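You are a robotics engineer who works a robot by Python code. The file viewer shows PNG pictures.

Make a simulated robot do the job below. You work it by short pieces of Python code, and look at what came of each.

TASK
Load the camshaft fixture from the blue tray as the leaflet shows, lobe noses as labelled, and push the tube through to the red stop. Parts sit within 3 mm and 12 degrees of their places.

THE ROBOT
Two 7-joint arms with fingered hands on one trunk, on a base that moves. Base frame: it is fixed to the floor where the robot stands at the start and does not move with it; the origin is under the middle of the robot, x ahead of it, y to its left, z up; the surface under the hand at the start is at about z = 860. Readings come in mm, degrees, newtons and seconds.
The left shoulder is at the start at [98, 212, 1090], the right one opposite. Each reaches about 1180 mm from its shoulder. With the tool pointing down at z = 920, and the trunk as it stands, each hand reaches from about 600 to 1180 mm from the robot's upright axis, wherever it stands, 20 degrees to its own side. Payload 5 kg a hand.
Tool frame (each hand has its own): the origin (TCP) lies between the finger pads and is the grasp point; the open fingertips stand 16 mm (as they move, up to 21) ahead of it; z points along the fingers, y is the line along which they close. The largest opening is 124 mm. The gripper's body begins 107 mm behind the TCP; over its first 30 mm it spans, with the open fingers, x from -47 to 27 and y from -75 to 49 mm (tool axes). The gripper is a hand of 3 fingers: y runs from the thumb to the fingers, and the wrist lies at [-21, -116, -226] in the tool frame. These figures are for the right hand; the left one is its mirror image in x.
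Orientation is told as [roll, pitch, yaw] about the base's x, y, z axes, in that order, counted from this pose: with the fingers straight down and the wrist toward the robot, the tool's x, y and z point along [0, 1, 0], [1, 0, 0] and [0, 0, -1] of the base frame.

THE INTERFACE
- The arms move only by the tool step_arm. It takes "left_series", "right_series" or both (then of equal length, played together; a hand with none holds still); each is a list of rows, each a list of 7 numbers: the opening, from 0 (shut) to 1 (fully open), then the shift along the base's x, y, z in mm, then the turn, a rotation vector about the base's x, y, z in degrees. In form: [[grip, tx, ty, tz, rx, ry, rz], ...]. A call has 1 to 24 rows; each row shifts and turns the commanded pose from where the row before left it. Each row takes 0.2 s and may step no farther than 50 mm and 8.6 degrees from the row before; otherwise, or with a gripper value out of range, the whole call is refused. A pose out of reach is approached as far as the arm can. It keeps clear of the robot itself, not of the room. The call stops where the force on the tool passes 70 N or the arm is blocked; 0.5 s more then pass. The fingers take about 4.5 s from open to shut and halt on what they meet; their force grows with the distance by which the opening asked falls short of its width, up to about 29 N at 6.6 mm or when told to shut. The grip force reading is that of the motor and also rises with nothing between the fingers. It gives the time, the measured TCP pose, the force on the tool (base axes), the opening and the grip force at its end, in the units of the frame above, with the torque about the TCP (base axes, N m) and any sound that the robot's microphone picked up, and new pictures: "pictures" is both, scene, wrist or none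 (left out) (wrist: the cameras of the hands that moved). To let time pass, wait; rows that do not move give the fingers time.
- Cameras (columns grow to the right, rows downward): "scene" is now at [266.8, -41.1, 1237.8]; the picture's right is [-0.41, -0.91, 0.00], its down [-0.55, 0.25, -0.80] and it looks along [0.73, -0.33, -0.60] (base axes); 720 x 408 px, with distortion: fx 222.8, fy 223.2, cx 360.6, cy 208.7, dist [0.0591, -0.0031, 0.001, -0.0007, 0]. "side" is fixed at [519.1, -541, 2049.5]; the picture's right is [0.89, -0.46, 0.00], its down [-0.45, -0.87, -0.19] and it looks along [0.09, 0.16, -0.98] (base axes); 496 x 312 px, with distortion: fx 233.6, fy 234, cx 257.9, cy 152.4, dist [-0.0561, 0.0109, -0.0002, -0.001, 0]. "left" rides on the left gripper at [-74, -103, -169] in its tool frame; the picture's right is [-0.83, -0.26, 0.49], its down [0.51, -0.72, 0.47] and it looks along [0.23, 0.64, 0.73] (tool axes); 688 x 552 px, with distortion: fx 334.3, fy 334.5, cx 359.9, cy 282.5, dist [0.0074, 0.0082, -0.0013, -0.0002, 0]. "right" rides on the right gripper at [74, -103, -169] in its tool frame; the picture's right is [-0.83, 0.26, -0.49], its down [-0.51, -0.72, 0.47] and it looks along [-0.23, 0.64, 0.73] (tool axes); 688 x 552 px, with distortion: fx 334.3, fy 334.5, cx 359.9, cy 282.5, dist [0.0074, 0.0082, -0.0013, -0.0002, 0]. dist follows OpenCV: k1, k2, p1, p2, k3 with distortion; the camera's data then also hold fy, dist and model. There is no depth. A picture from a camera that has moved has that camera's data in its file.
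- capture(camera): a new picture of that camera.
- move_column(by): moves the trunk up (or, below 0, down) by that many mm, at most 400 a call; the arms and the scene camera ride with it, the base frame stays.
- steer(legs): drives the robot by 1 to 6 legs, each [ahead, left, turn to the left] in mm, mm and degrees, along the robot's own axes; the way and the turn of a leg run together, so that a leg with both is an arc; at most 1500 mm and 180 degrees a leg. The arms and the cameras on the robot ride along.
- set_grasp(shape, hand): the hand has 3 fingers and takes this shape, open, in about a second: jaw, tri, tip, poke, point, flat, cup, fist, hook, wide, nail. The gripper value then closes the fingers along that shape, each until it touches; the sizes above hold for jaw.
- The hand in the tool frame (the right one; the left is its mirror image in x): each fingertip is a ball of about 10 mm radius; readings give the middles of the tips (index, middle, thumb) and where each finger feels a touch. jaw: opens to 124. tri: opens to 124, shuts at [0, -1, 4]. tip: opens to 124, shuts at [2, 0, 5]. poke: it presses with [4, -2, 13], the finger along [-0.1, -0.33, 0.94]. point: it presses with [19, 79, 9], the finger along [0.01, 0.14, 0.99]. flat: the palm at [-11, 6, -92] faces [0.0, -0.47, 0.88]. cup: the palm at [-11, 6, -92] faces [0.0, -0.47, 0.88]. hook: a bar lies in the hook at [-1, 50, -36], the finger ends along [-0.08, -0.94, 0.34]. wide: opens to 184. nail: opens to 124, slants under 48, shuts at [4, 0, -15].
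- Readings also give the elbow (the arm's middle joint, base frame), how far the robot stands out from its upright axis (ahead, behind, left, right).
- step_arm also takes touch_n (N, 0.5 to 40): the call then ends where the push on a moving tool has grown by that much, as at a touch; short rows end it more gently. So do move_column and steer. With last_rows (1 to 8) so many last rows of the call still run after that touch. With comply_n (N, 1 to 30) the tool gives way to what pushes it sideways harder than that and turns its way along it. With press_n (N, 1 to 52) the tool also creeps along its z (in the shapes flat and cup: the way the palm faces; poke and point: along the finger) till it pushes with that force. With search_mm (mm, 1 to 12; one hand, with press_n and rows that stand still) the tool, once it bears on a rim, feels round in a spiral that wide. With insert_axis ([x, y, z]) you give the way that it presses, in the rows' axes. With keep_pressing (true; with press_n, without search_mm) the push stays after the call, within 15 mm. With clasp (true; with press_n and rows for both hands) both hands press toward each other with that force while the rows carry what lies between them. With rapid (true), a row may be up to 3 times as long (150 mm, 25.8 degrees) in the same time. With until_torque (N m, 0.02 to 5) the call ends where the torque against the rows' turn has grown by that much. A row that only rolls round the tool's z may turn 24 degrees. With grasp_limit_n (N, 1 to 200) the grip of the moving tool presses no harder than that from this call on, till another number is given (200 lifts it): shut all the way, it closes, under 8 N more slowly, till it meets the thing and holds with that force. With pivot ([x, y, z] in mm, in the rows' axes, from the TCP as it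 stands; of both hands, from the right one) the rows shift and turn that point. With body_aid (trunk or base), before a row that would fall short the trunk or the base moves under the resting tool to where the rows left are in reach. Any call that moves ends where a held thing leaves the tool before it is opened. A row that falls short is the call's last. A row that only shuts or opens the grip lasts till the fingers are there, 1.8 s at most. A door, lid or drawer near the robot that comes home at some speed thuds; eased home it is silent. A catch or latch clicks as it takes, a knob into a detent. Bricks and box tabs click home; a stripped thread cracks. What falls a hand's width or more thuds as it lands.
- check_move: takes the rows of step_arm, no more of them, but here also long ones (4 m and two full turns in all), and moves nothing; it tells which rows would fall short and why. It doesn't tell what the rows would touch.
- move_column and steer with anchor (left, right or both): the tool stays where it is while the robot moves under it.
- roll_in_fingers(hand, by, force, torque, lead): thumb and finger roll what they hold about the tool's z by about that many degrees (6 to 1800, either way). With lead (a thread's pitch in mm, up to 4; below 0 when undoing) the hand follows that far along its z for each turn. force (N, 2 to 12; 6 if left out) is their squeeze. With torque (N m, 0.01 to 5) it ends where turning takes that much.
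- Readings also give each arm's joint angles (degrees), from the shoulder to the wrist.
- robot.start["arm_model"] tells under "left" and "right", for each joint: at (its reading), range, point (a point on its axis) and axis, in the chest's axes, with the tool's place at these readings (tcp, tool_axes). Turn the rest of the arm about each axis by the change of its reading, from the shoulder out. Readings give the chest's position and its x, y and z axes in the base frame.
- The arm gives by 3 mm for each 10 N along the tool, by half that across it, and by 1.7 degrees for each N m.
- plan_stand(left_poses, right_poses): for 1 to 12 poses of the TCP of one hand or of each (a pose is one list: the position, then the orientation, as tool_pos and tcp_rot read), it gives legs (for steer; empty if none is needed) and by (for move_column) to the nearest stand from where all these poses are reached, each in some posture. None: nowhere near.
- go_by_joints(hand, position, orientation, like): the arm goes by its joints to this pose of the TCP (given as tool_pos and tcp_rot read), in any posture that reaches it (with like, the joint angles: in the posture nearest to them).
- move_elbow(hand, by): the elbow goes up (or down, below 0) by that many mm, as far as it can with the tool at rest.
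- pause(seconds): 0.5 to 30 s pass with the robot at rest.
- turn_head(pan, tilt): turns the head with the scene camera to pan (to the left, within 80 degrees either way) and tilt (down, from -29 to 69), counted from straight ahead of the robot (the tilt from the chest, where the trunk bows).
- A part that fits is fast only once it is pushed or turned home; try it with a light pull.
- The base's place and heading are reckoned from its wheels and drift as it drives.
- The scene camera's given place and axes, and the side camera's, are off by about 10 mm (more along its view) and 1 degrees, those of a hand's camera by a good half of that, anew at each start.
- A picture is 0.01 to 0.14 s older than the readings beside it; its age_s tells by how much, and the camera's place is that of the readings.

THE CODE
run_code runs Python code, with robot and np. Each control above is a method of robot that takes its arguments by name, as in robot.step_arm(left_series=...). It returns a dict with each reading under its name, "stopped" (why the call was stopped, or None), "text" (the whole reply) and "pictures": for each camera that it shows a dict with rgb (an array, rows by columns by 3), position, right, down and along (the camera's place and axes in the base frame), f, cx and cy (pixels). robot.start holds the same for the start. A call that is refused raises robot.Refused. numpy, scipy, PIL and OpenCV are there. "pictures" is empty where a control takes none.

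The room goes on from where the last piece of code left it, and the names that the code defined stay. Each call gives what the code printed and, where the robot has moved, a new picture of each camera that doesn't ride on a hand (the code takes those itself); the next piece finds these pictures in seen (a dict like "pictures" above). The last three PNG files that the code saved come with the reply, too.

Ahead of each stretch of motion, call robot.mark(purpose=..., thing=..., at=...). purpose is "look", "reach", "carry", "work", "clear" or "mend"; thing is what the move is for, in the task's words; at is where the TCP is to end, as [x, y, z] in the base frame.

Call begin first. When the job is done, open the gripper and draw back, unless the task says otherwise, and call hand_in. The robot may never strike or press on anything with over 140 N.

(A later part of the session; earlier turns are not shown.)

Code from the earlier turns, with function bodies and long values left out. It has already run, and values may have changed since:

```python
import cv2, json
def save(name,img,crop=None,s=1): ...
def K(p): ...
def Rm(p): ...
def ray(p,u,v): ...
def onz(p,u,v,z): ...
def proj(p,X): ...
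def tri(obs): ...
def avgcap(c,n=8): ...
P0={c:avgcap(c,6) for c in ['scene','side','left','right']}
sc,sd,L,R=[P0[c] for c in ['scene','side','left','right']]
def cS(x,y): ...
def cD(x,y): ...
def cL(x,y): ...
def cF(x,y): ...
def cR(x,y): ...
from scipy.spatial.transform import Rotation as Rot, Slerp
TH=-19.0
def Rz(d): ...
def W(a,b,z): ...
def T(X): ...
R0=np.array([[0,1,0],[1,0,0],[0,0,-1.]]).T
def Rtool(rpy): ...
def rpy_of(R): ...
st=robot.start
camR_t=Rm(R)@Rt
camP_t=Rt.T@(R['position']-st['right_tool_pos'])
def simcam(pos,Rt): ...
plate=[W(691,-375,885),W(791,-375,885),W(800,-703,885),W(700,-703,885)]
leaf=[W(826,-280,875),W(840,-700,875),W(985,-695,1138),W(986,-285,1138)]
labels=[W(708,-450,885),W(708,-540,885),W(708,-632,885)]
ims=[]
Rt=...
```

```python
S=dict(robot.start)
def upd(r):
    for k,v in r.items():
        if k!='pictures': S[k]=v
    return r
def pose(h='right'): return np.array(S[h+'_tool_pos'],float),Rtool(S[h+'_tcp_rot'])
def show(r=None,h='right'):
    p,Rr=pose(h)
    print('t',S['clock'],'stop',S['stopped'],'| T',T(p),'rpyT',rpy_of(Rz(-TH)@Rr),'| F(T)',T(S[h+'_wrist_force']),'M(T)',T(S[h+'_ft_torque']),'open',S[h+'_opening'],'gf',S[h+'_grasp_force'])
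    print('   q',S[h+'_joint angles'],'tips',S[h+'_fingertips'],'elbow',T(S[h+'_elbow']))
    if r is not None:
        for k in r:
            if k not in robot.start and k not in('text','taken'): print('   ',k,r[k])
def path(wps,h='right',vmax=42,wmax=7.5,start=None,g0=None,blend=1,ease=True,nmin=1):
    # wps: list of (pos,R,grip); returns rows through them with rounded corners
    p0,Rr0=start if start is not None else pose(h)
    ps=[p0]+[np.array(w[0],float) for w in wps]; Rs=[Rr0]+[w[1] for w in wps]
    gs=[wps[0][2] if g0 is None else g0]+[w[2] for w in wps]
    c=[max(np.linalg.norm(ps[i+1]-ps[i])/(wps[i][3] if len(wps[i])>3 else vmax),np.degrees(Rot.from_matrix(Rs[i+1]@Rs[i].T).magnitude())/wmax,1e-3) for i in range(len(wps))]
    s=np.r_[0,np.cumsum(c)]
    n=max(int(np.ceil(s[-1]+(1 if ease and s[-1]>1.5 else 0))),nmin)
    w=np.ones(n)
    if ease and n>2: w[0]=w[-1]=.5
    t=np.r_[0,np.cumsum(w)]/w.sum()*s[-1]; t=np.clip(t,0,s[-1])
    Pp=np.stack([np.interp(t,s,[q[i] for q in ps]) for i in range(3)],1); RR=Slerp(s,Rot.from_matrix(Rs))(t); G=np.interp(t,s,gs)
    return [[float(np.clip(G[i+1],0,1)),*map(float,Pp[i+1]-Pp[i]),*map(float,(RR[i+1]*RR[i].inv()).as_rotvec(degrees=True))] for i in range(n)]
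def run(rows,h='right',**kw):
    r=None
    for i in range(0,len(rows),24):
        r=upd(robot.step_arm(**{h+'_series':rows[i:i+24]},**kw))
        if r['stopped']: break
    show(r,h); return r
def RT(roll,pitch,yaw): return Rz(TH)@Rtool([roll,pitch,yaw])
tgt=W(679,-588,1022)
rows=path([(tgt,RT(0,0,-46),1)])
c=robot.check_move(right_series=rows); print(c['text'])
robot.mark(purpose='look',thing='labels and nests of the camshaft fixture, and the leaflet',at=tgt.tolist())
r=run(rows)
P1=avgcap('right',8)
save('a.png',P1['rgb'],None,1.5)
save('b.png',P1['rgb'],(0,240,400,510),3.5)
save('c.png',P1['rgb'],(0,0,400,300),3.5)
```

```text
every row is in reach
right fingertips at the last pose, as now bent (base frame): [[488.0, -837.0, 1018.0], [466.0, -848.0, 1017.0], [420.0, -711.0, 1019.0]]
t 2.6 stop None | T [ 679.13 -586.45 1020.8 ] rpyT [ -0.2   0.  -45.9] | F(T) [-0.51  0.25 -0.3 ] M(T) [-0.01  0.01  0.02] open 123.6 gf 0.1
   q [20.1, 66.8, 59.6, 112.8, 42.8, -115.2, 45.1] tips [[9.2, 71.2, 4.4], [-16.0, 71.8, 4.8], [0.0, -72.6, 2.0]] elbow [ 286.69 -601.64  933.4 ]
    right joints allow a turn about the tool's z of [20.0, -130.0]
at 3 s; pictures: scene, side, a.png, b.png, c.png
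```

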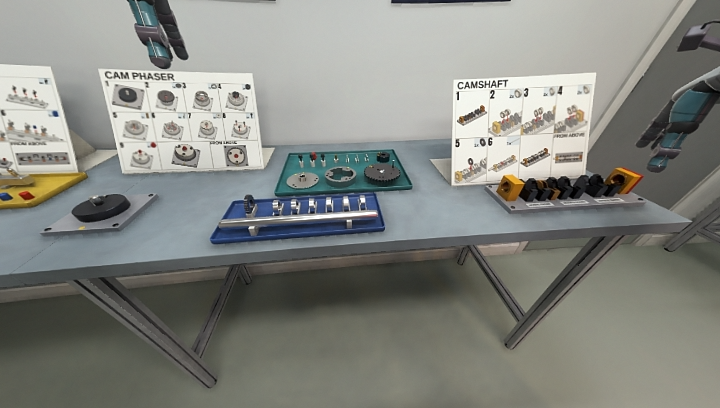

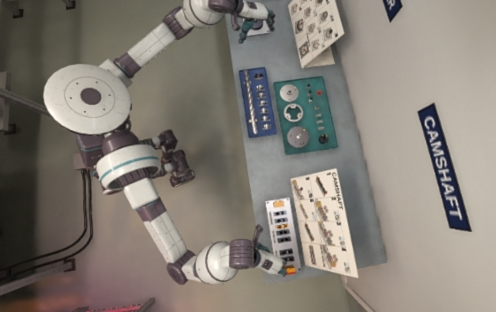

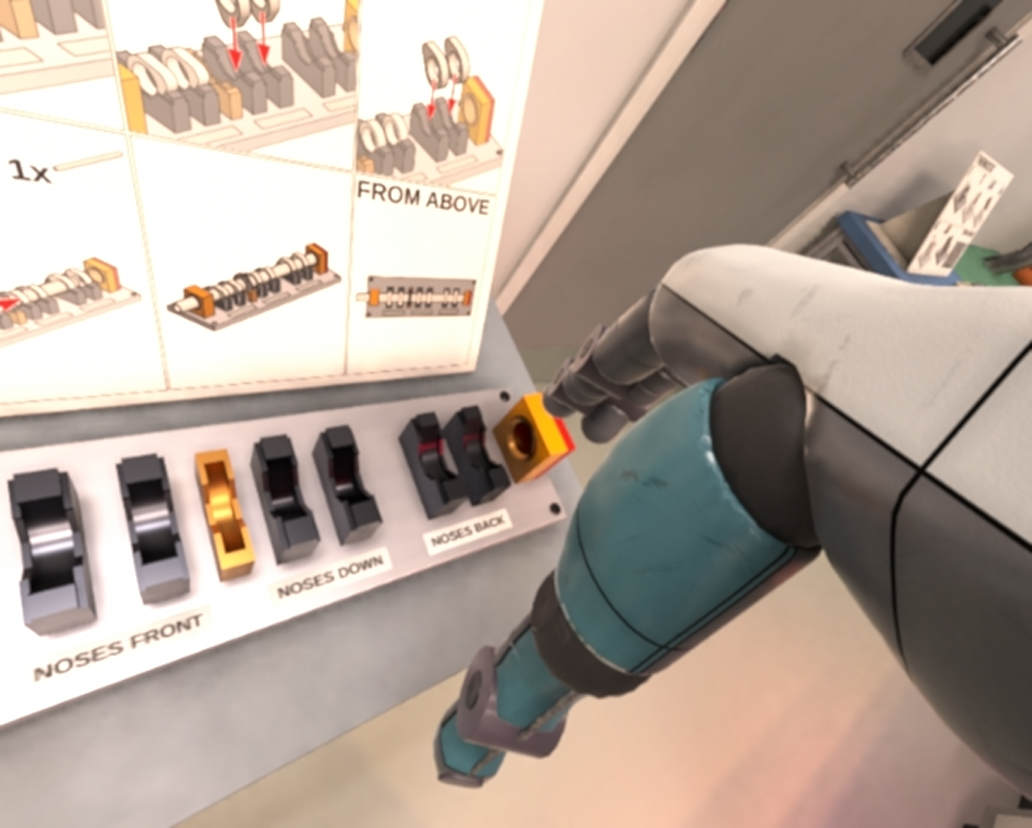

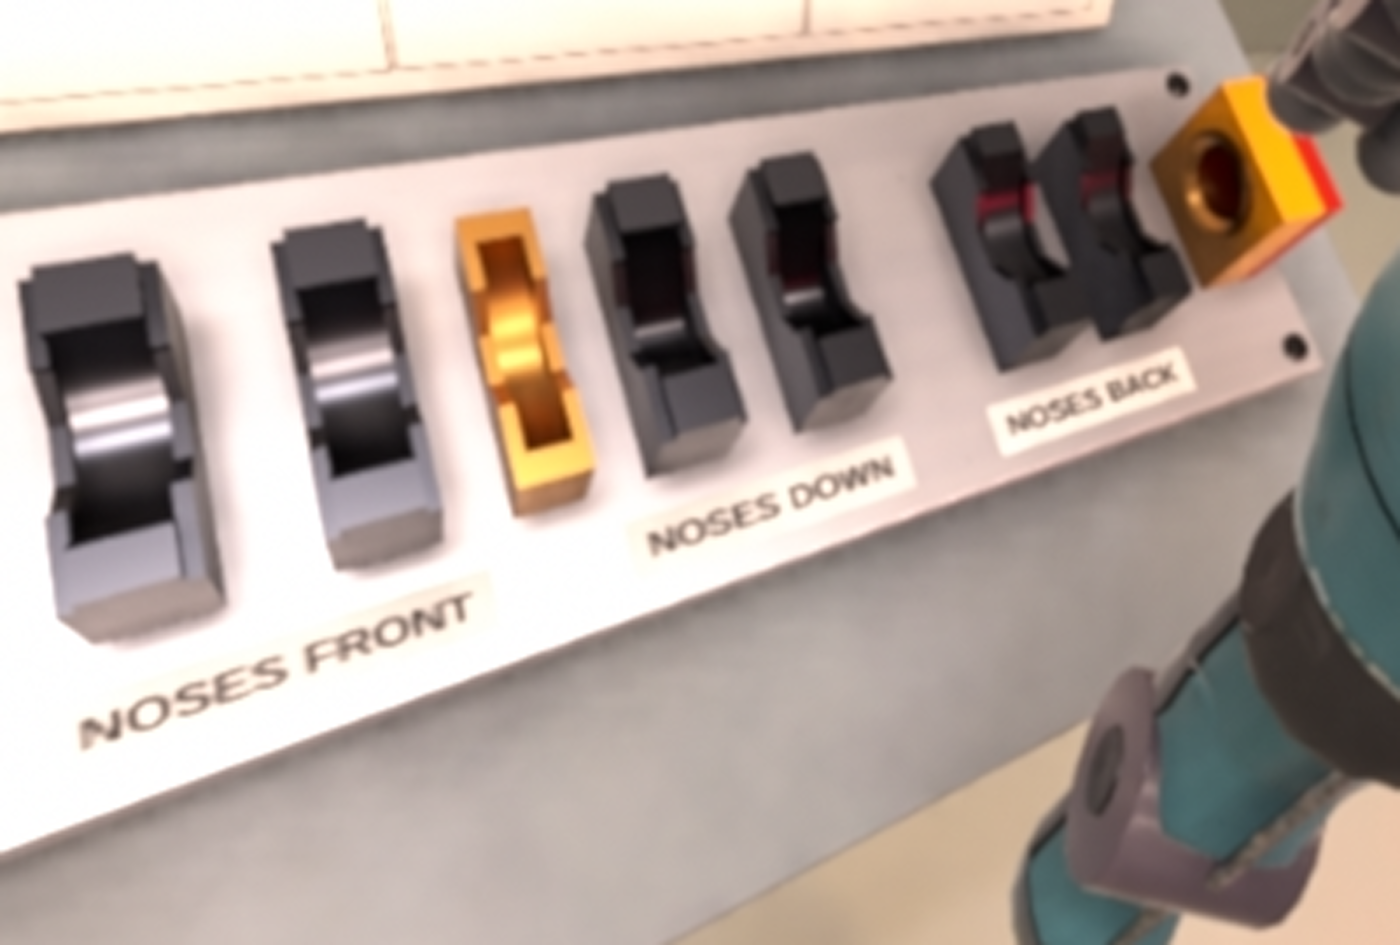

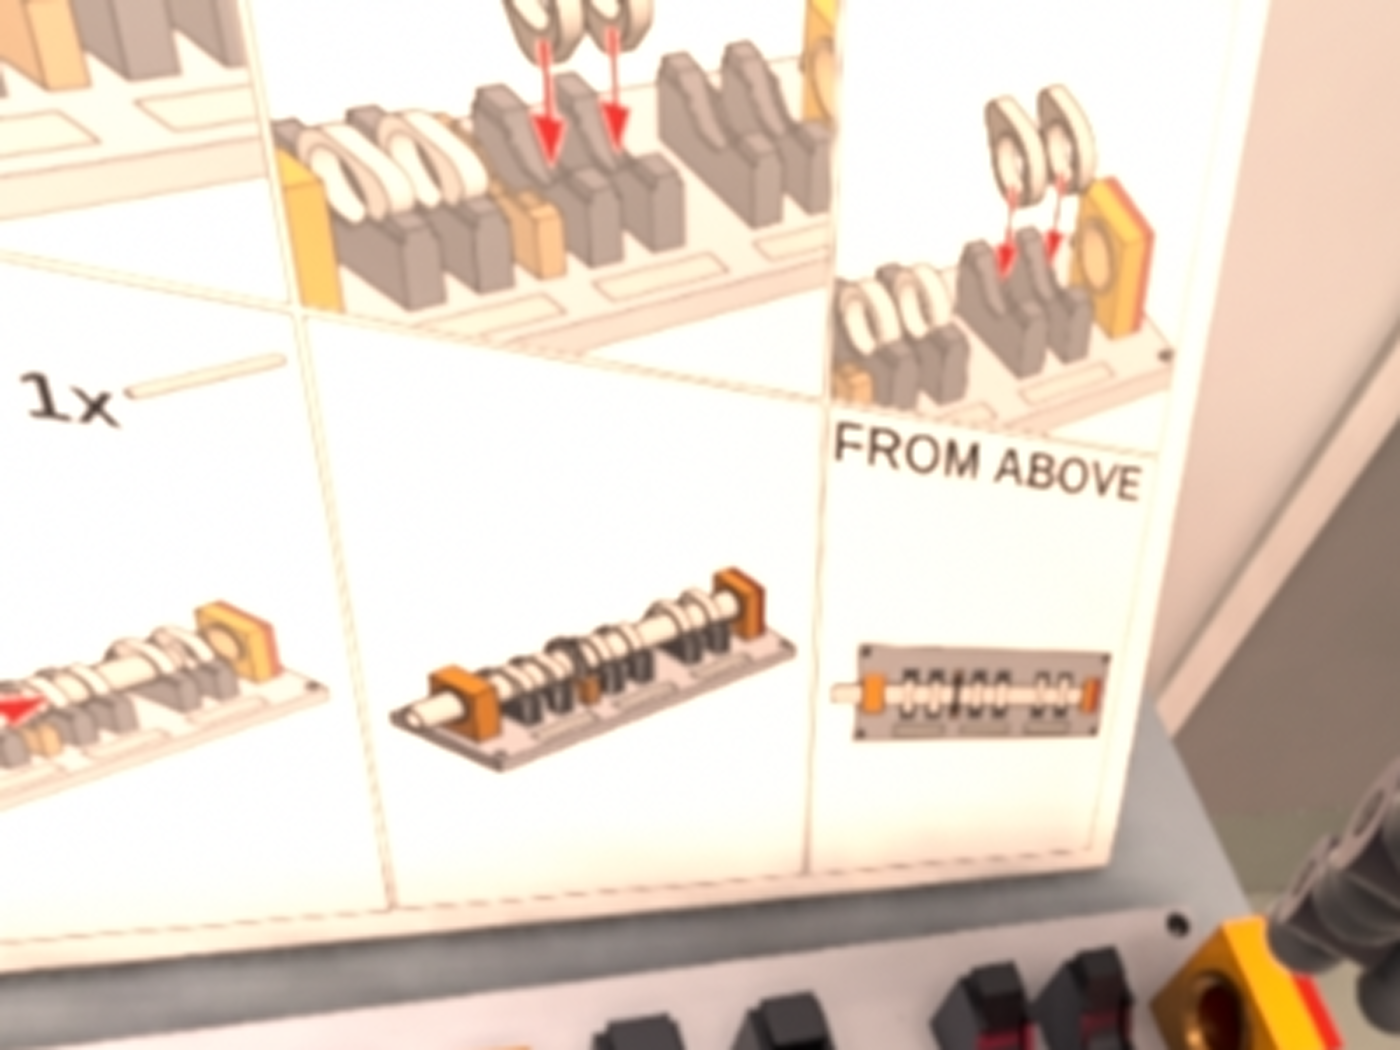

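```python
P1=avgcap('right',24)
def rect(p,O,ex,ey,w,h,s):
    u,v=np.meshgrid(np.arange(int(w*s))/s,np.arange(int(h*s))/s)
    X=O+u[...,None]*ex+v[...,None]*ey
    Xc=(X-p['position'])@Rm(p).T
    x=Xc[...,0]/Xc[...,2];y=Xc[...,1]/Xc[...,2];k1,k2,p1,p2,k3=p['dist'];r2=x*x+y*y;f=1+k1*r2+k2*r2*r2
    xd=x*f+2*p1*x*y+p2*(r2+2*x*x);yd=y*f+p1*(r2+2*y*y)+2*p2*x*y
    return cv2.remap(p['rgb'],(xd*p['f']+p['cx']).astype(np.float32),(yd*p['fy']+p['cy']).astype(np.float32),cv2.INTER_CUBIC)
def gam(im,g): return (255*(im/255.)**g).astype(np.uint8)
def sharp(im,sg=1.2,a=1.5):
    f=im.astype(float); return np.clip(f+a*(f-cv2.GaussianBlur(f,(0,0),sg)),0,255).astype(np.uint8)
O=W(986,-285,1130); ey=W(826,-285,870)-O; hh=np.linalg.norm(ey); ey/=hh; ex=W(0,-1,0)
q=dict(P1); q['rgb']=sharp(gam(P1['rgb'],2.5))
save('a.png',rect(q,O+ex*200+ey*50,ex,ey,230,130,6))
q=dict(P0['right']); q['rgb']=sharp(gam(q['rgb'],2.5))
save('b.png',rect(q,O+ex*200+ey*30,ex,ey,230,160,6))
save('c.png',sharp(gam(P1['rgb'],.6)),(0,250,390,440),4)
```

```text
at 3 s; pictures: a.png, b.png, c.png
```

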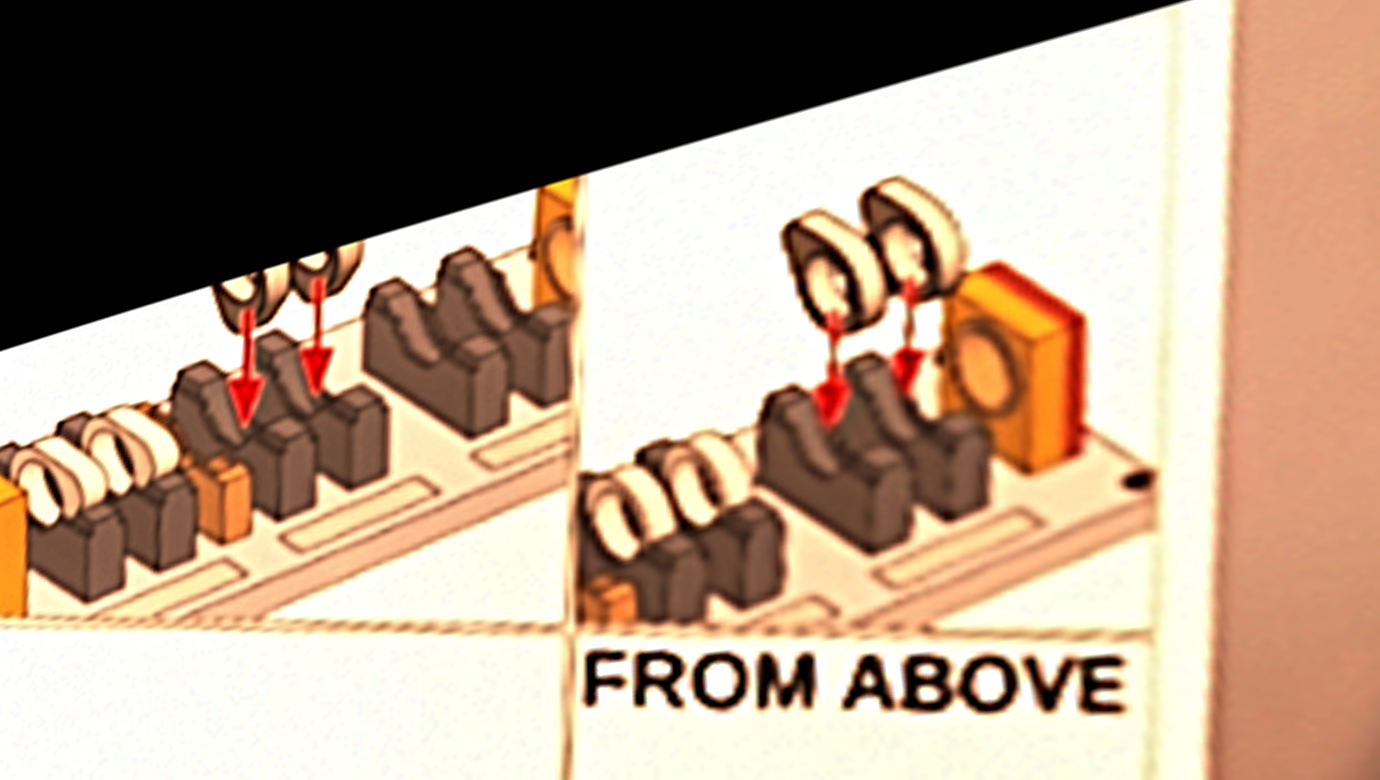

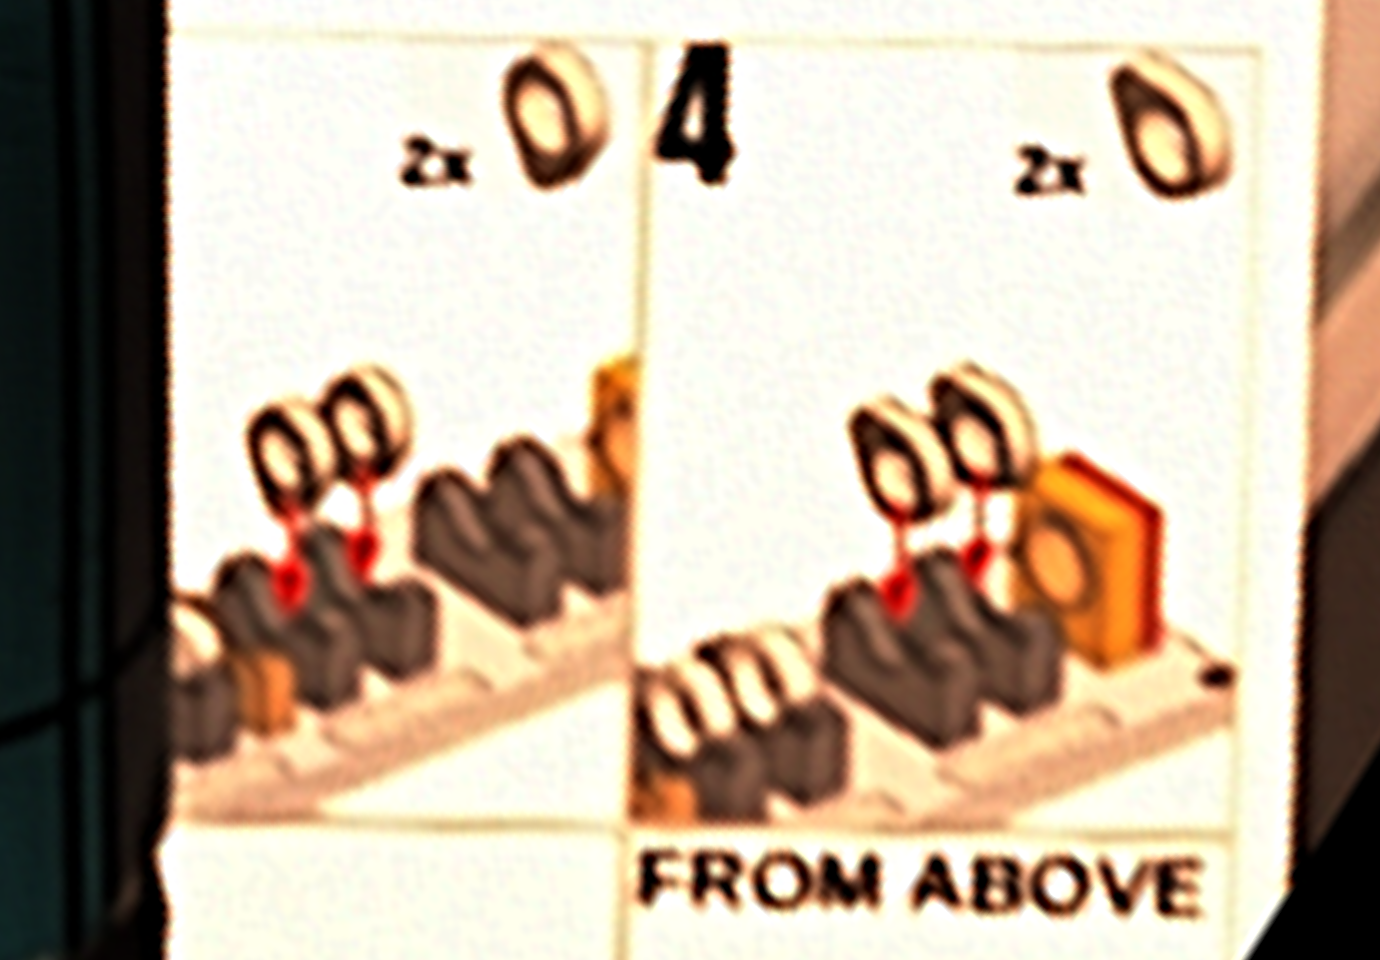

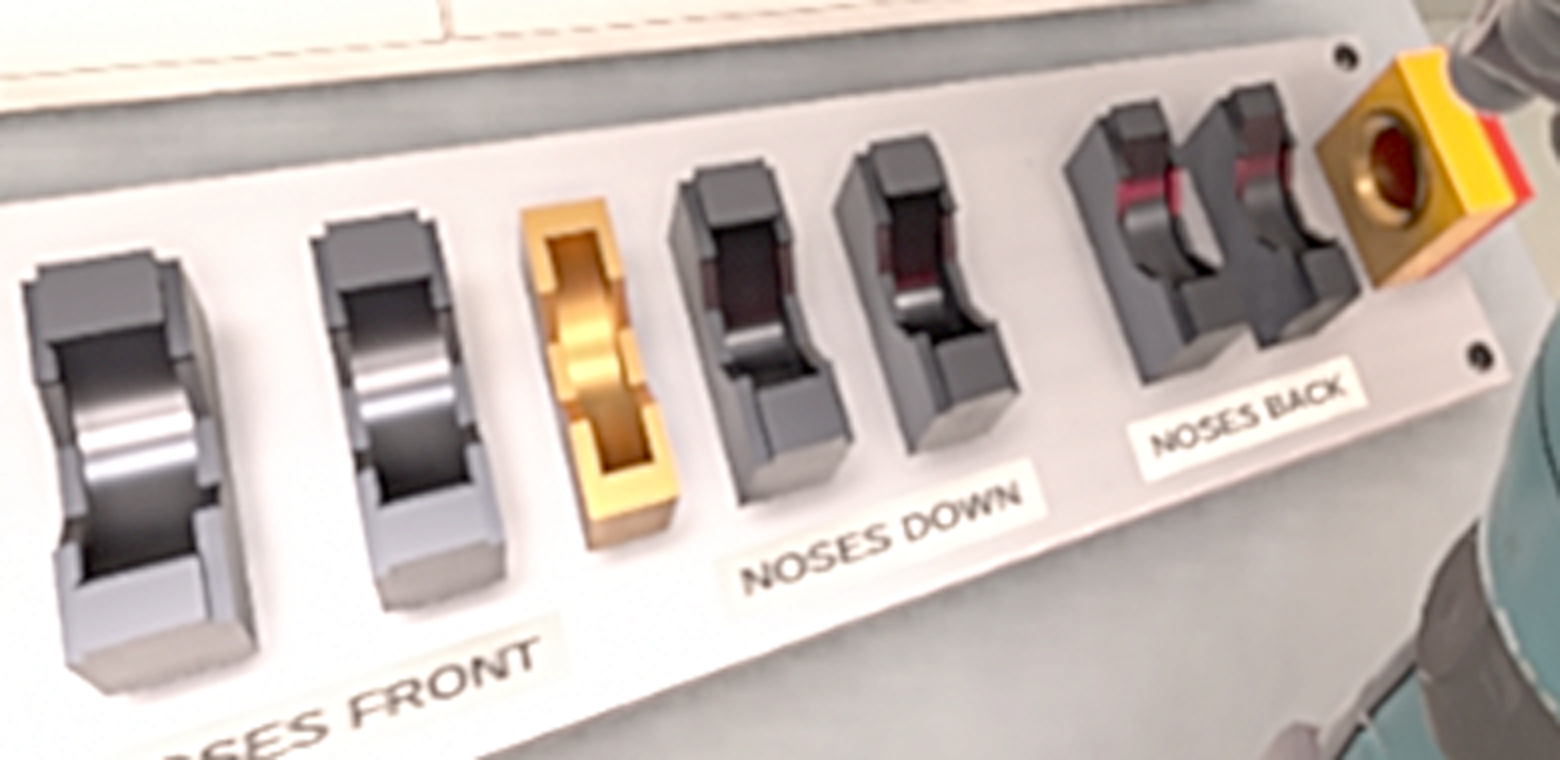

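```python
L=avgcap('left',24); sc=avgcap('scene',24); sd=avgcap('side',24)
save('a.png',sharp(L['rgb'],1,.7),(470,385,688,460),7)
save('b.png',sc['rgb'],(235,188,375,222),11)
# side view of lobe 6 and 5 on the plane of their right face
ims=[]
for b in [-3,40]:
    ims.append(rect(P0['right'],W(710,b,940),W(1,0,0),W(0,0,-1),100,90,7))
save('c.png',np.hstack(ims))
```

```text
at 3 s; pictures: a.png, b.png, c.png
```

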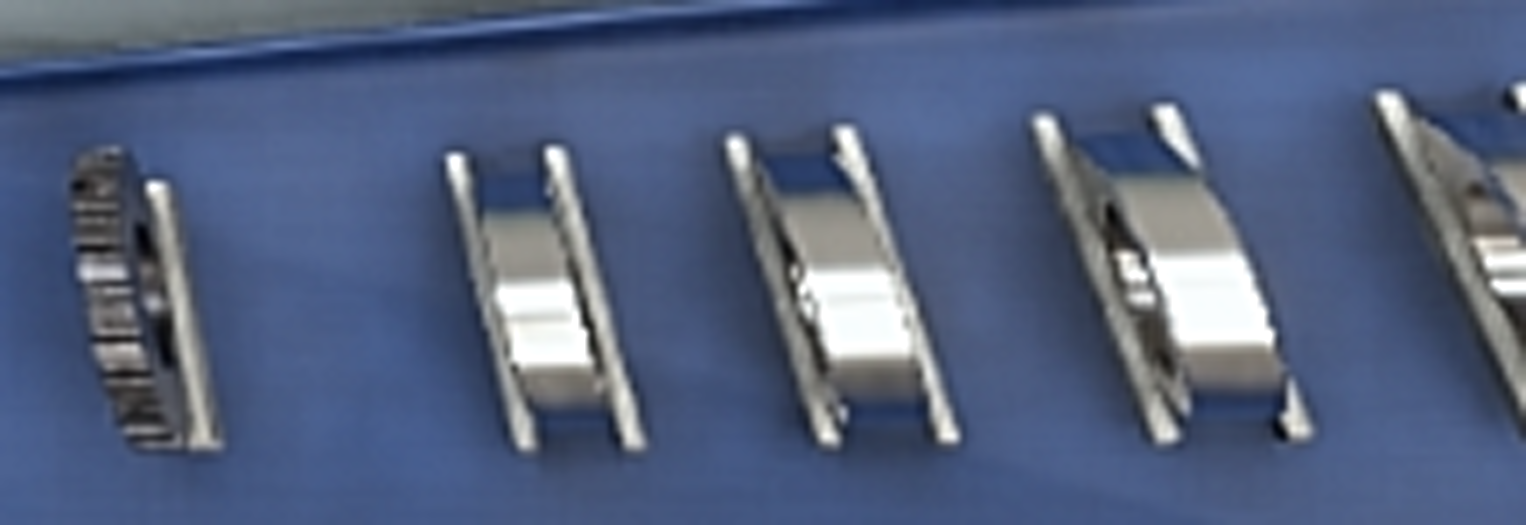

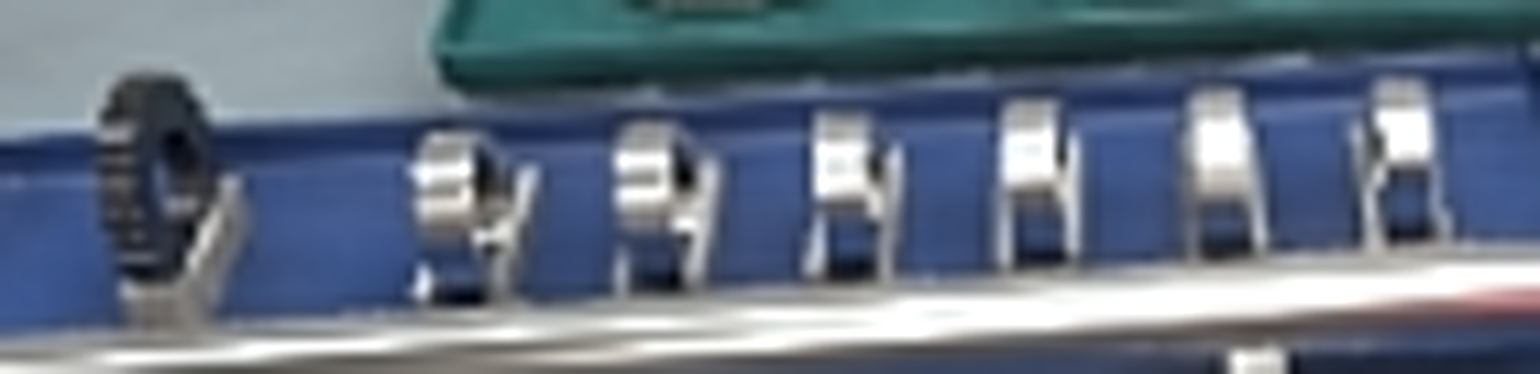

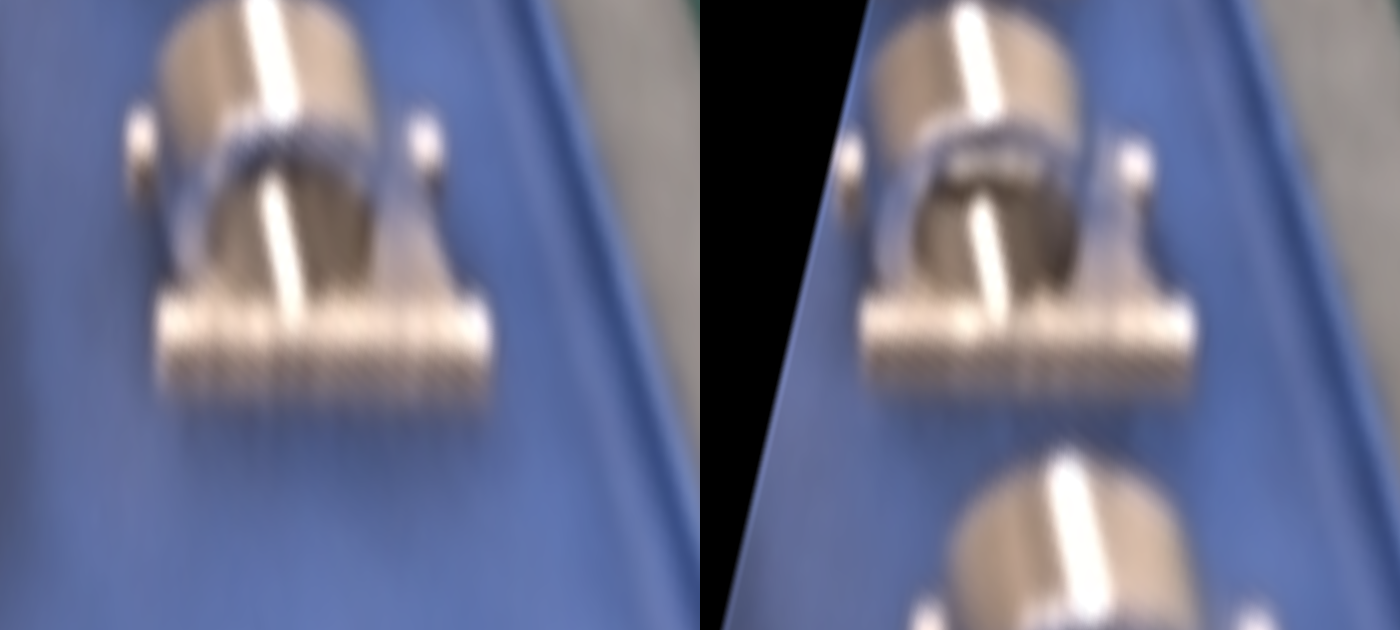

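```python
AM=robot.start['arm_model']
def rotm(ax,th):
    x,y,z=ax;c=np.cos(th);s=np.sin(th);C=1-c
    return np.array([[c+x*x*C,x*y*C-z*s,x*z*C+y*s],[y*x*C+z*s,c+y*y*C,y*z*C-x*s],[z*x*C-y*s,z*y*C+x*s,c+z*z*C]])
AMn={h:{k:np.array(v,float) for k,v in AM[h].items()} for h in AM}
for h in AMn: AMn[h]['axis']/=np.linalg.norm(AMn[h]['axis'],axis=1)[:,None]
def chest(): return np.array(S['chest position'],float),np.array(S['chest axes'],float).T
def fk(q,h='right',ch=None):
    m=AMn[h]; t,Rr=ch if ch is not None else chest(); t=t.copy(); pts=[];axs=[]
    for i in range(7):
        pts.append(Rr@m['point'][i]+t); axs.append(Rr@m['axis'][i])
        Ri=rotm(m['axis'][i],np.radians(q[i]-m['at'][i])); t=t+Rr@(m['point'][i]-Ri@m['point'][i]); Rr=Rr@Ri
    return Rr@m['tcp']+t,Rr@m['tool_axes'].T,np.array(pts),np.array(axs)
p,Rr,pts,_=fk(S['right_joint angles']); print(p,S['right_tool_pos'],rpy_of(Rr),S['right_tcp_rot'],pts[3],S['right_elbow'],S['chest position'],S['chest axes'])
def ik(pos,Rt,q0,h='right',ch=None,it=60,mar=0):
    q=np.array(q0,float); lo,hi=AMn[h]['range'].T; lo=lo+mar;hi=hi-mar
    for k in range(it):
        p,Rr,pts,axs=fk(q,h,ch)
        e=np.r_[(pos-p)/300,cv2.Rodrigues(Rt@Rr.T)[0][:,0]]
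        n=np.linalg.norm(e)
        if n<1e-3: return q,n
        J=np.vstack([np.cross(axs,p-pts).T/300,axs.T]); e=e*min(1,.5/n)
        for _ in range(3):
            dq=np.degrees(J.T@np.linalg.solve(J@J.T+2e-3*np.eye(6),e))
            bad=((q<=lo)&(dq<0))|((q>=hi)&(dq>0))
            if not bad.any(): break
            J[:,bad]=0
        q=np.clip(q+dq,lo,hi)
    return q,n
def RG(yaw,t): # tool y along +-b, hand leaning t deg toward the robot
    return Rz(TH)@Rot.from_euler('y',-t,degrees=True).as_matrix()@Rtool([0,0,yaw])
rng=np.random.default_rng(0)
def sols(pos,Rt,h='right',ch=None,n=24):
    lo,hi=AMn[h]['range'].T; out=[]
    for i in range(n):
        q,e=ik(pos,Rt,rng.uniform(lo,hi),h,ch,it=50)
        if e<1e-3: out.append((min((q-lo).min(),(hi-q).min()),q,fk(q,h,ch)[2][3]))
    return sorted(out,key=lambda x:-x[0])
import time; t0=time.time()
for h,b in [('right',5),('right',50),('right',-440),('right',-640),('left',220),('left',5),('left',-440)]:
  for yaw in (90,-90):
    for t in (-45,-30,-15,30):
        s=sols(W(755,b,905),RG(yaw,t),h,n=16)
        print(h,b,yaw,t,len(s),(round(s[0][0]),s[0][1].round(),T(s[0][2]).round()) if s else None)
print(time.time()-t0)
```

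```text
[ 451.8  -775.02 1021.23] [451.2, -775.6, 1020.8] [ -0.19   0.04 -64.88] [-0.2, 0.0, -64.9] [  73.01 -662.79  931.83] [75.2, -662.2, 933.4] [83.1, 0.8, 1102.5] [[0.8092, 0.0, -0.5875], [0.0, 1.0, 0.0], [0.5875, 0.0, 0.8092]]
right 5 90 -45 9 (15, array([-40., 132.,  61.,  76., -20.,  82., 136.]), array([ 590., -375., 1156.]))
right 5 90 -30 11 (22, array([100.,  49., -50.,  85., 116., -93., -25.]), array([ 567., -393.,  968.]))
right 5 90 -15 9 (36, array([134.,  59., -98.,  95., 128., -67., -38.]), array([ 549., -450., 1126.]))
right 5 90 30 9 (21, array([ 93.,  65., -48., 123.,  73., -62., -28.]), array([ 491., -501.,  987.]))
right 5 -90 -45 2 (0, array([ 153.,  -23.,  147.,   71.,    5.,  101., -103.]), array([ 499.,  125., 1269.]))
right 5 -90 -30 3 (3, array([ 154.,   26., -134.,   81.,  -57.,  112.,  -43.]), array([ 604., -211., 1273.]))
right 5 -90 -15 6 (7, array([ 155.,   30., -129.,   92.,  113., -108.,  152.]), array([ 597., -248., 1276.]))
right 5 -90 30 12 (12, array([ 158.,   33., -129.,  117.,  -98.,  101.,   14.]), array([ 586., -272., 1291.]))
right 50 90 -45 7 (23, array([120.,  47., -84.,  75., 141., -87., -29.]), array([ 600., -362., 1055.]))
right 50 90 -30 6 (17, array([-45., 130.,  76.,  84., 143., -72., -38.]), array([ 586., -388., 1136.]))
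right 50 90 -15 13 (33, array([104.,  51., -55.,  94., 108., -82., -26.]), array([ 571., -398.,  989.]))
right 50 90 30 8 (22, array([-35., 116.,  70., 122.,  74., -41., -14.]), array([ 518., -482., 1159.]))
right 50 -90 -45 0 None
right 50 -90 -30 1 (0, array([ 158.,   14., -147.,   77.,  135., -105.,  132.]), array([ 585., -127., 1314.]))
right 50 -90 -15 1 (7, array([ 153.,   26., -127.,   88.,  -65.,  108.,  -27.]), array([ 604., -208., 1274.]))
right 50 -90 30 10 (10, array([ 154.,   29., -124.,  113.,  -97.,  105.,   14.]), array([ 601., -237., 1273.]))
right -440 90 -45 8 (3, array([-22., 123.,  12.,  51.,  -9., 112.,  96.]), array([ 524., -463., 1201.]))
right -440 90 -30 7 (10, array([ 157.,   74., -134.,   63.,  144., -105.,  -74.]), array([ 447., -549., 1148.]))
right -440 90 -15 11 (24, array([  5., 102.,  21.,  74., -39.,  91., 101.]), array([ 394., -580., 1167.]))
right -440 90 30 11 (41, array([129., 106., -90., 103., 123., -59., -93.]), array([ 227., -642., 1085.]))
right -440 -90 -45 9 (16, array([ 121.,   -7.,   85.,   80., -139.,  -84.,   22.]), array([ 608.,    8., 1055.]))
right -440 -90 -30 11 (12, array([  -0.,  126.,   10.,   89.,  100., -103.,  108.]), array([ 475., -465., 1301.]))
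right -440 -90 -15 10 (13, array([   9.,  116.,   12.,   99.,   88., -102.,  120.]), array([ 425., -529., 1266.]))
right -440 -90 30 12 (19, array([ 62., 103., -34., 125.,  51., -91., 152.]), array([ 304., -616., 1184.]))
right -640 90 -45 0 None
right -640 90 -30 0 None
right -640 90 -15 10 (5, array([ -19.,  106.,   35.,   38.,  143., -110., -104.]), array([ 442., -553., 1150.]))
right -640 90 30 12 (41, array([118., 105., -82.,  76., -44.,  74.,  63.]), array([ 233., -641., 1108.]))
right -640 -90 -45 11 (25, array([ 136.,   16.,  106.,   64.,   15.,   71., -147.]), array([ 637., -177., 1163.]))
right -640 -90 -30 7 (5, array([   1.,  106.,   19.,   75., -107.,  110.,  -93.]), array([ 415., -563., 1190.]))
right -640 -90 -15 10 (32, array([ 119.,    9.,   78.,   85., -105.,  -70.,   13.]), array([ 637., -119., 1038.]))
right -640 -90 30 11 (33, array([  83.,  113.,  -62.,  111., -128.,   68.,  -43.]), array([ 211., -629., 1213.]))
left 220 90 -45 0 None
left 220 90 -30 4 (8, array([ 151.,  -10., -137.,   59.,  -60.,  107.,  -72.]), array([ 470.,  275., 1264.]))
left 220 90 -15 2 (4, array([ 143.,    4., -112.,   74.,   95., -111.,  128.]), array([ 461.,  383., 1221.]))
left 220 90 30 4 (15, array([ 142.,   17., -108.,  106., -117.,  100.,  -11.]), array([ 420.,  480., 1207.]))
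left 220 -90 -45 6 (0, array([ 127.,   -0., -106.,   27.,  -28.,  115.,  121.]), array([ 489.,  355., 1088.]))
left 220 -90 -30 4 (18, array([ 131.,   11., -102.,   49.,  -35.,   97.,  119.]), array([ 457.,  439., 1123.]))
left 220 -90 -15 6 (28, array([131.,  19., -97.,  65., 136., -84., -62.]), array([ 422.,  499., 1130.]))
left 220 -90 30 6 (21, array([ 86.,  13., -27., 100.,  66., -94., -66.]), array([353., 445., 812.]))
left 5 90 -45 0 None
left 5 90 -30 0 None
left 5 90 -15 2 (3, array([ 147.,  -20., -119.,   57.,  112., -110.,  132.]), array([ 480.,  184., 1234.]))
left 5 90 30 2 (13, array([ 145.,   -8., -108.,   92., -105.,  102.,   -2.]), array([ 480.,  284., 1232.]))
left 5 -90 -45 4 (9, array([ 125.,  -14.,  -98.,   26.,  149., -106.,  -48.]), array([ 504.,  241., 1077.]))
left 5 -90 -30 7 (20, array([129.,  -3., -96.,  48., 142., -89., -49.]), array([ 495.,  327., 1108.]))
left 5 -90 -15 11 (27, array([128.,   4., -89.,  64., -52.,  77., 133.]), array([ 479.,  386., 1104.]))
left 5 -90 30 8 (38, array([132.,  18., -94., 100.,  88., -41., -35.]), array([ 424.,  495., 1133.]))
left -440 90 -45 0 None
left -440 90 -30 0 None
left -440 90 -15 0 None
left -440 90 30 0 None
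left -440 -90 -45 0 None
left -440 -90 -30 0 None
left -440 -90 -15 0 None
left -440 -90 30 0 None
5.558139324188232
at 3 s; pictures: none, as the robot has not moved
```

```python
def chk(wps,h='right',g=1):
    p,Rr=pose(h); rows=[]
    for w in wps:
        rows.append([g,*map(float,w[0]-p),*map(float,Rot.from_matrix(w[1]@Rr.T).as_rotvec(degrees=True))]); p,Rr=w[0],w[1]
    return robot.check_move(**{h+'_series':rows})
for b,tp,tq in [(221,-45,-15),(221,-40,-20),(178,-45,-15),(5,-45,-15),(50,-45,-15)]:
    w=[(W(720,-200,1030),RG(20,-15)),(W(790,b,970),RG(90,tp)),(W(765,b,900),RG(90,tp)),(W(765,b,990),RG(90,tp)),(W(720,-120,1020),RG(0,-15)),(W(755,-440,990),RG(-90,tq)),(W(755,-440,925),RG(-90,tq))]
    c=chk(w); print(b,tp,tq,c['text'],'\n')
print(c.keys())
```

```text
221 -45 -15 right hand would fall short: row 2, 3, 4 (row 2: joint 2 at its end (1 is at the shoulder); short by 35.0 mm and 6.0 degrees; another posture of the arm reaches the last pose; with body_aid the robot looks for a place from which the rows are in reach)
right fingertips at the last pose, as now bent (base frame): [[554.0, -732.0, 920.0], [530.0, -725.0, 925.0], [593.0, -594.0, 924.0]] 

221 -40 -20 right hand would fall short: row 2, 3, 4 (row 2: joint 2 at its end (1 is at the shoulder); short by 28.0 mm and 5.0 degrees; another posture of the arm reaches the last pose; with body_aid the robot looks for a place from which the rows are in reach)
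right fingertips at the last pose, as now bent (base frame): [[553.0, -732.0, 919.0], [530.0, -725.0, 927.0], [593.0, -594.0, 924.0]] 

178 -45 -15 right hand would fall short: row 2 (row 2: joint 2 at its end (1 is at the shoulder); short by 10.0 mm and 2.0 degrees; another posture of the arm reaches the last pose; with body_aid the robot looks for a place from which the rows are in reach)
right fingertips at the last pose, as now bent (base frame): [[554.0, -732.0, 920.0], [530.0, -725.0, 925.0], [593.0, -594.0, 924.0]] 

5 -45 -15 every row is in reach
right fingertips at the last pose, as now bent (base frame): [[554.0, -732.0, 920.0], [530.0, -725.0, 925.0], [593.0, -594.0, 924.0]] 

50 -45 -15 every row is in reach
right fingertips at the last pose, as now bent (base frame): [[554.0, -732.0, 920.0], [530.0, -725.0, 925.0], [593.0, -594.0, 924.0]] 

dict_keys(['stopped', 'text', 'every row is in reach', 'right fingertips at the last pose, as now bent (base frame)', 'pictures'])
at 3 s; pictures: scene, side
```

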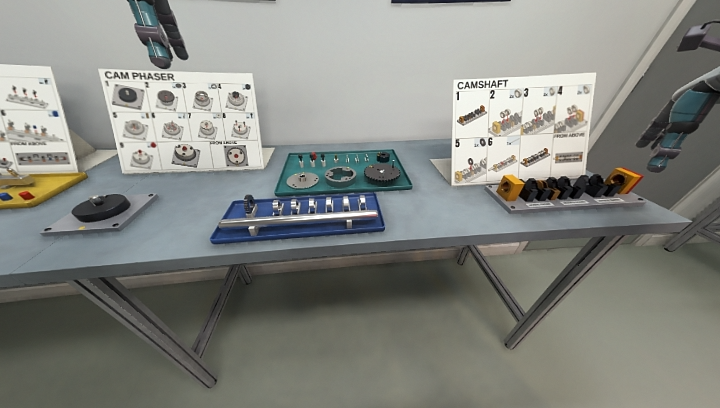

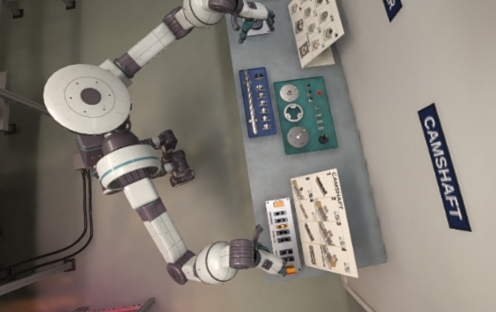

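```python
V={}
def snap(name,n=8,h='right'):
    p=avgcap(h,n); p['tp'],p['tR']=pose(h); p['tips']=np.array(S[h+'_fingertips']); p['q']=S[h+'_joint angles']; V[name]=p; return p
p=dict(P0['right']); p['tp']=np.array(st['right_tool_pos']); p['tR']=Rtool(st['right_tcp_rot']); p['tips']=np.array(st['right_fingertips']); V['v0']=p
p=dict(P1); p['tp'],p['tR']=pose(); p['tips']=np.array(S['right_fingertips']); V['v1']=p
pre=W(785,4,965)
w1=(W(705,-400,1020),RG(-5,-10),.62); w2=(W(740,-190,1005),RG(42,-26),.32); w3=(pre,RG(90,-45),.28)
print(chk([w1,w2,w3])['text'])
robot.mark(purpose='reach',thing='first cam lobe on the blue tray',at=W(768,4,900).tolist())
r=upd(robot.set_grasp(shape='tip',hand='right')); show(r); snap('v1b')
r=run(path([w1],g0=1)); snap('v2'); s2=avgcap('scene',8)
r=run(path([w2],g0=.62)); snap('v3'); s3=avgcap('scene',8)
save('a.png',np.hstack([V['v1b']['rgb'],V['v2']['rgb']]))
save('b.png',V['v3']['rgb'],None,1.6)
u,v=proj(s3,pose()[0])[0].astype(int)
save('c.png',s3['rgb'],(u-80,max(v-120,0),u+120,v+40),6)
```

```text
every row is in reach
right fingertips at the last pose, as now bent (base frame): [[757.0, -182.0, 969.0], [774.0, -187.0, 951.0], [718.0, -320.0, 964.0]]
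t 3.5 stop None | T [ 679.16 -586.23 1020.8 ] rpyT [ -0.1   0.  -45.9] | F(T) [ 0.13 -0.69  0.2 ] M(T) [0.02 0.01 0.03] open 116.6 gf 0.1
   q [20.1, 66.8, 59.7, 112.8, 42.9, -115.2, 45.2] tips [[0.2, 70.9, 2.9], [-13.1, -4.0, -51.6], [0.0, -72.6, 2.0]] elbow [ 286.69 -601.64  933.4 ]
t 6.7 stop None | T [ 705.47 -400.02 1021.4 ] rpyT [-1.   9.8 -5.4] | F(T) [-0.41  0.28  0.  ] M(T) [ 0.01 -0.01  0.01] open 81.5 gf 12.9
   q [14.8, 79.5, 52.4, 115.4, 74.6, -101.6, 36.6] tips [[0.4, 48.9, 5.2], [-13.0, -5.0, -57.3], [-0.3, -50.7, 4.6]] elbow [ 312.66 -617.77 1026.7 ]
    right joints allow a turn about the tool's z of [40.0, -190.0]
t 9.0 stop None | T [ 738.76 -194.48 1005.6 ] rpyT [18.2 18.7 45.2] | F(T) [-1.13 -0.71 -0.5 ] M(T) [ 0.02 -0.   -0.03] open 40.0 gf 0.1
   q [-0.2, 107.3, 43.2, 101.2, 121.0, -74.7, 3.4] tips [[2.0, 28.6, 4.1], [-13.0, -5.0, -57.3], [-0.4, -30.6, 2.7]] elbow [ 421.23 -554.36 1207.8 ]
    right joints allow a turn about the tool's z of [150.0, -100.0]
at 9 s; pictures: scene, side, a.png, b.png, c.png
```

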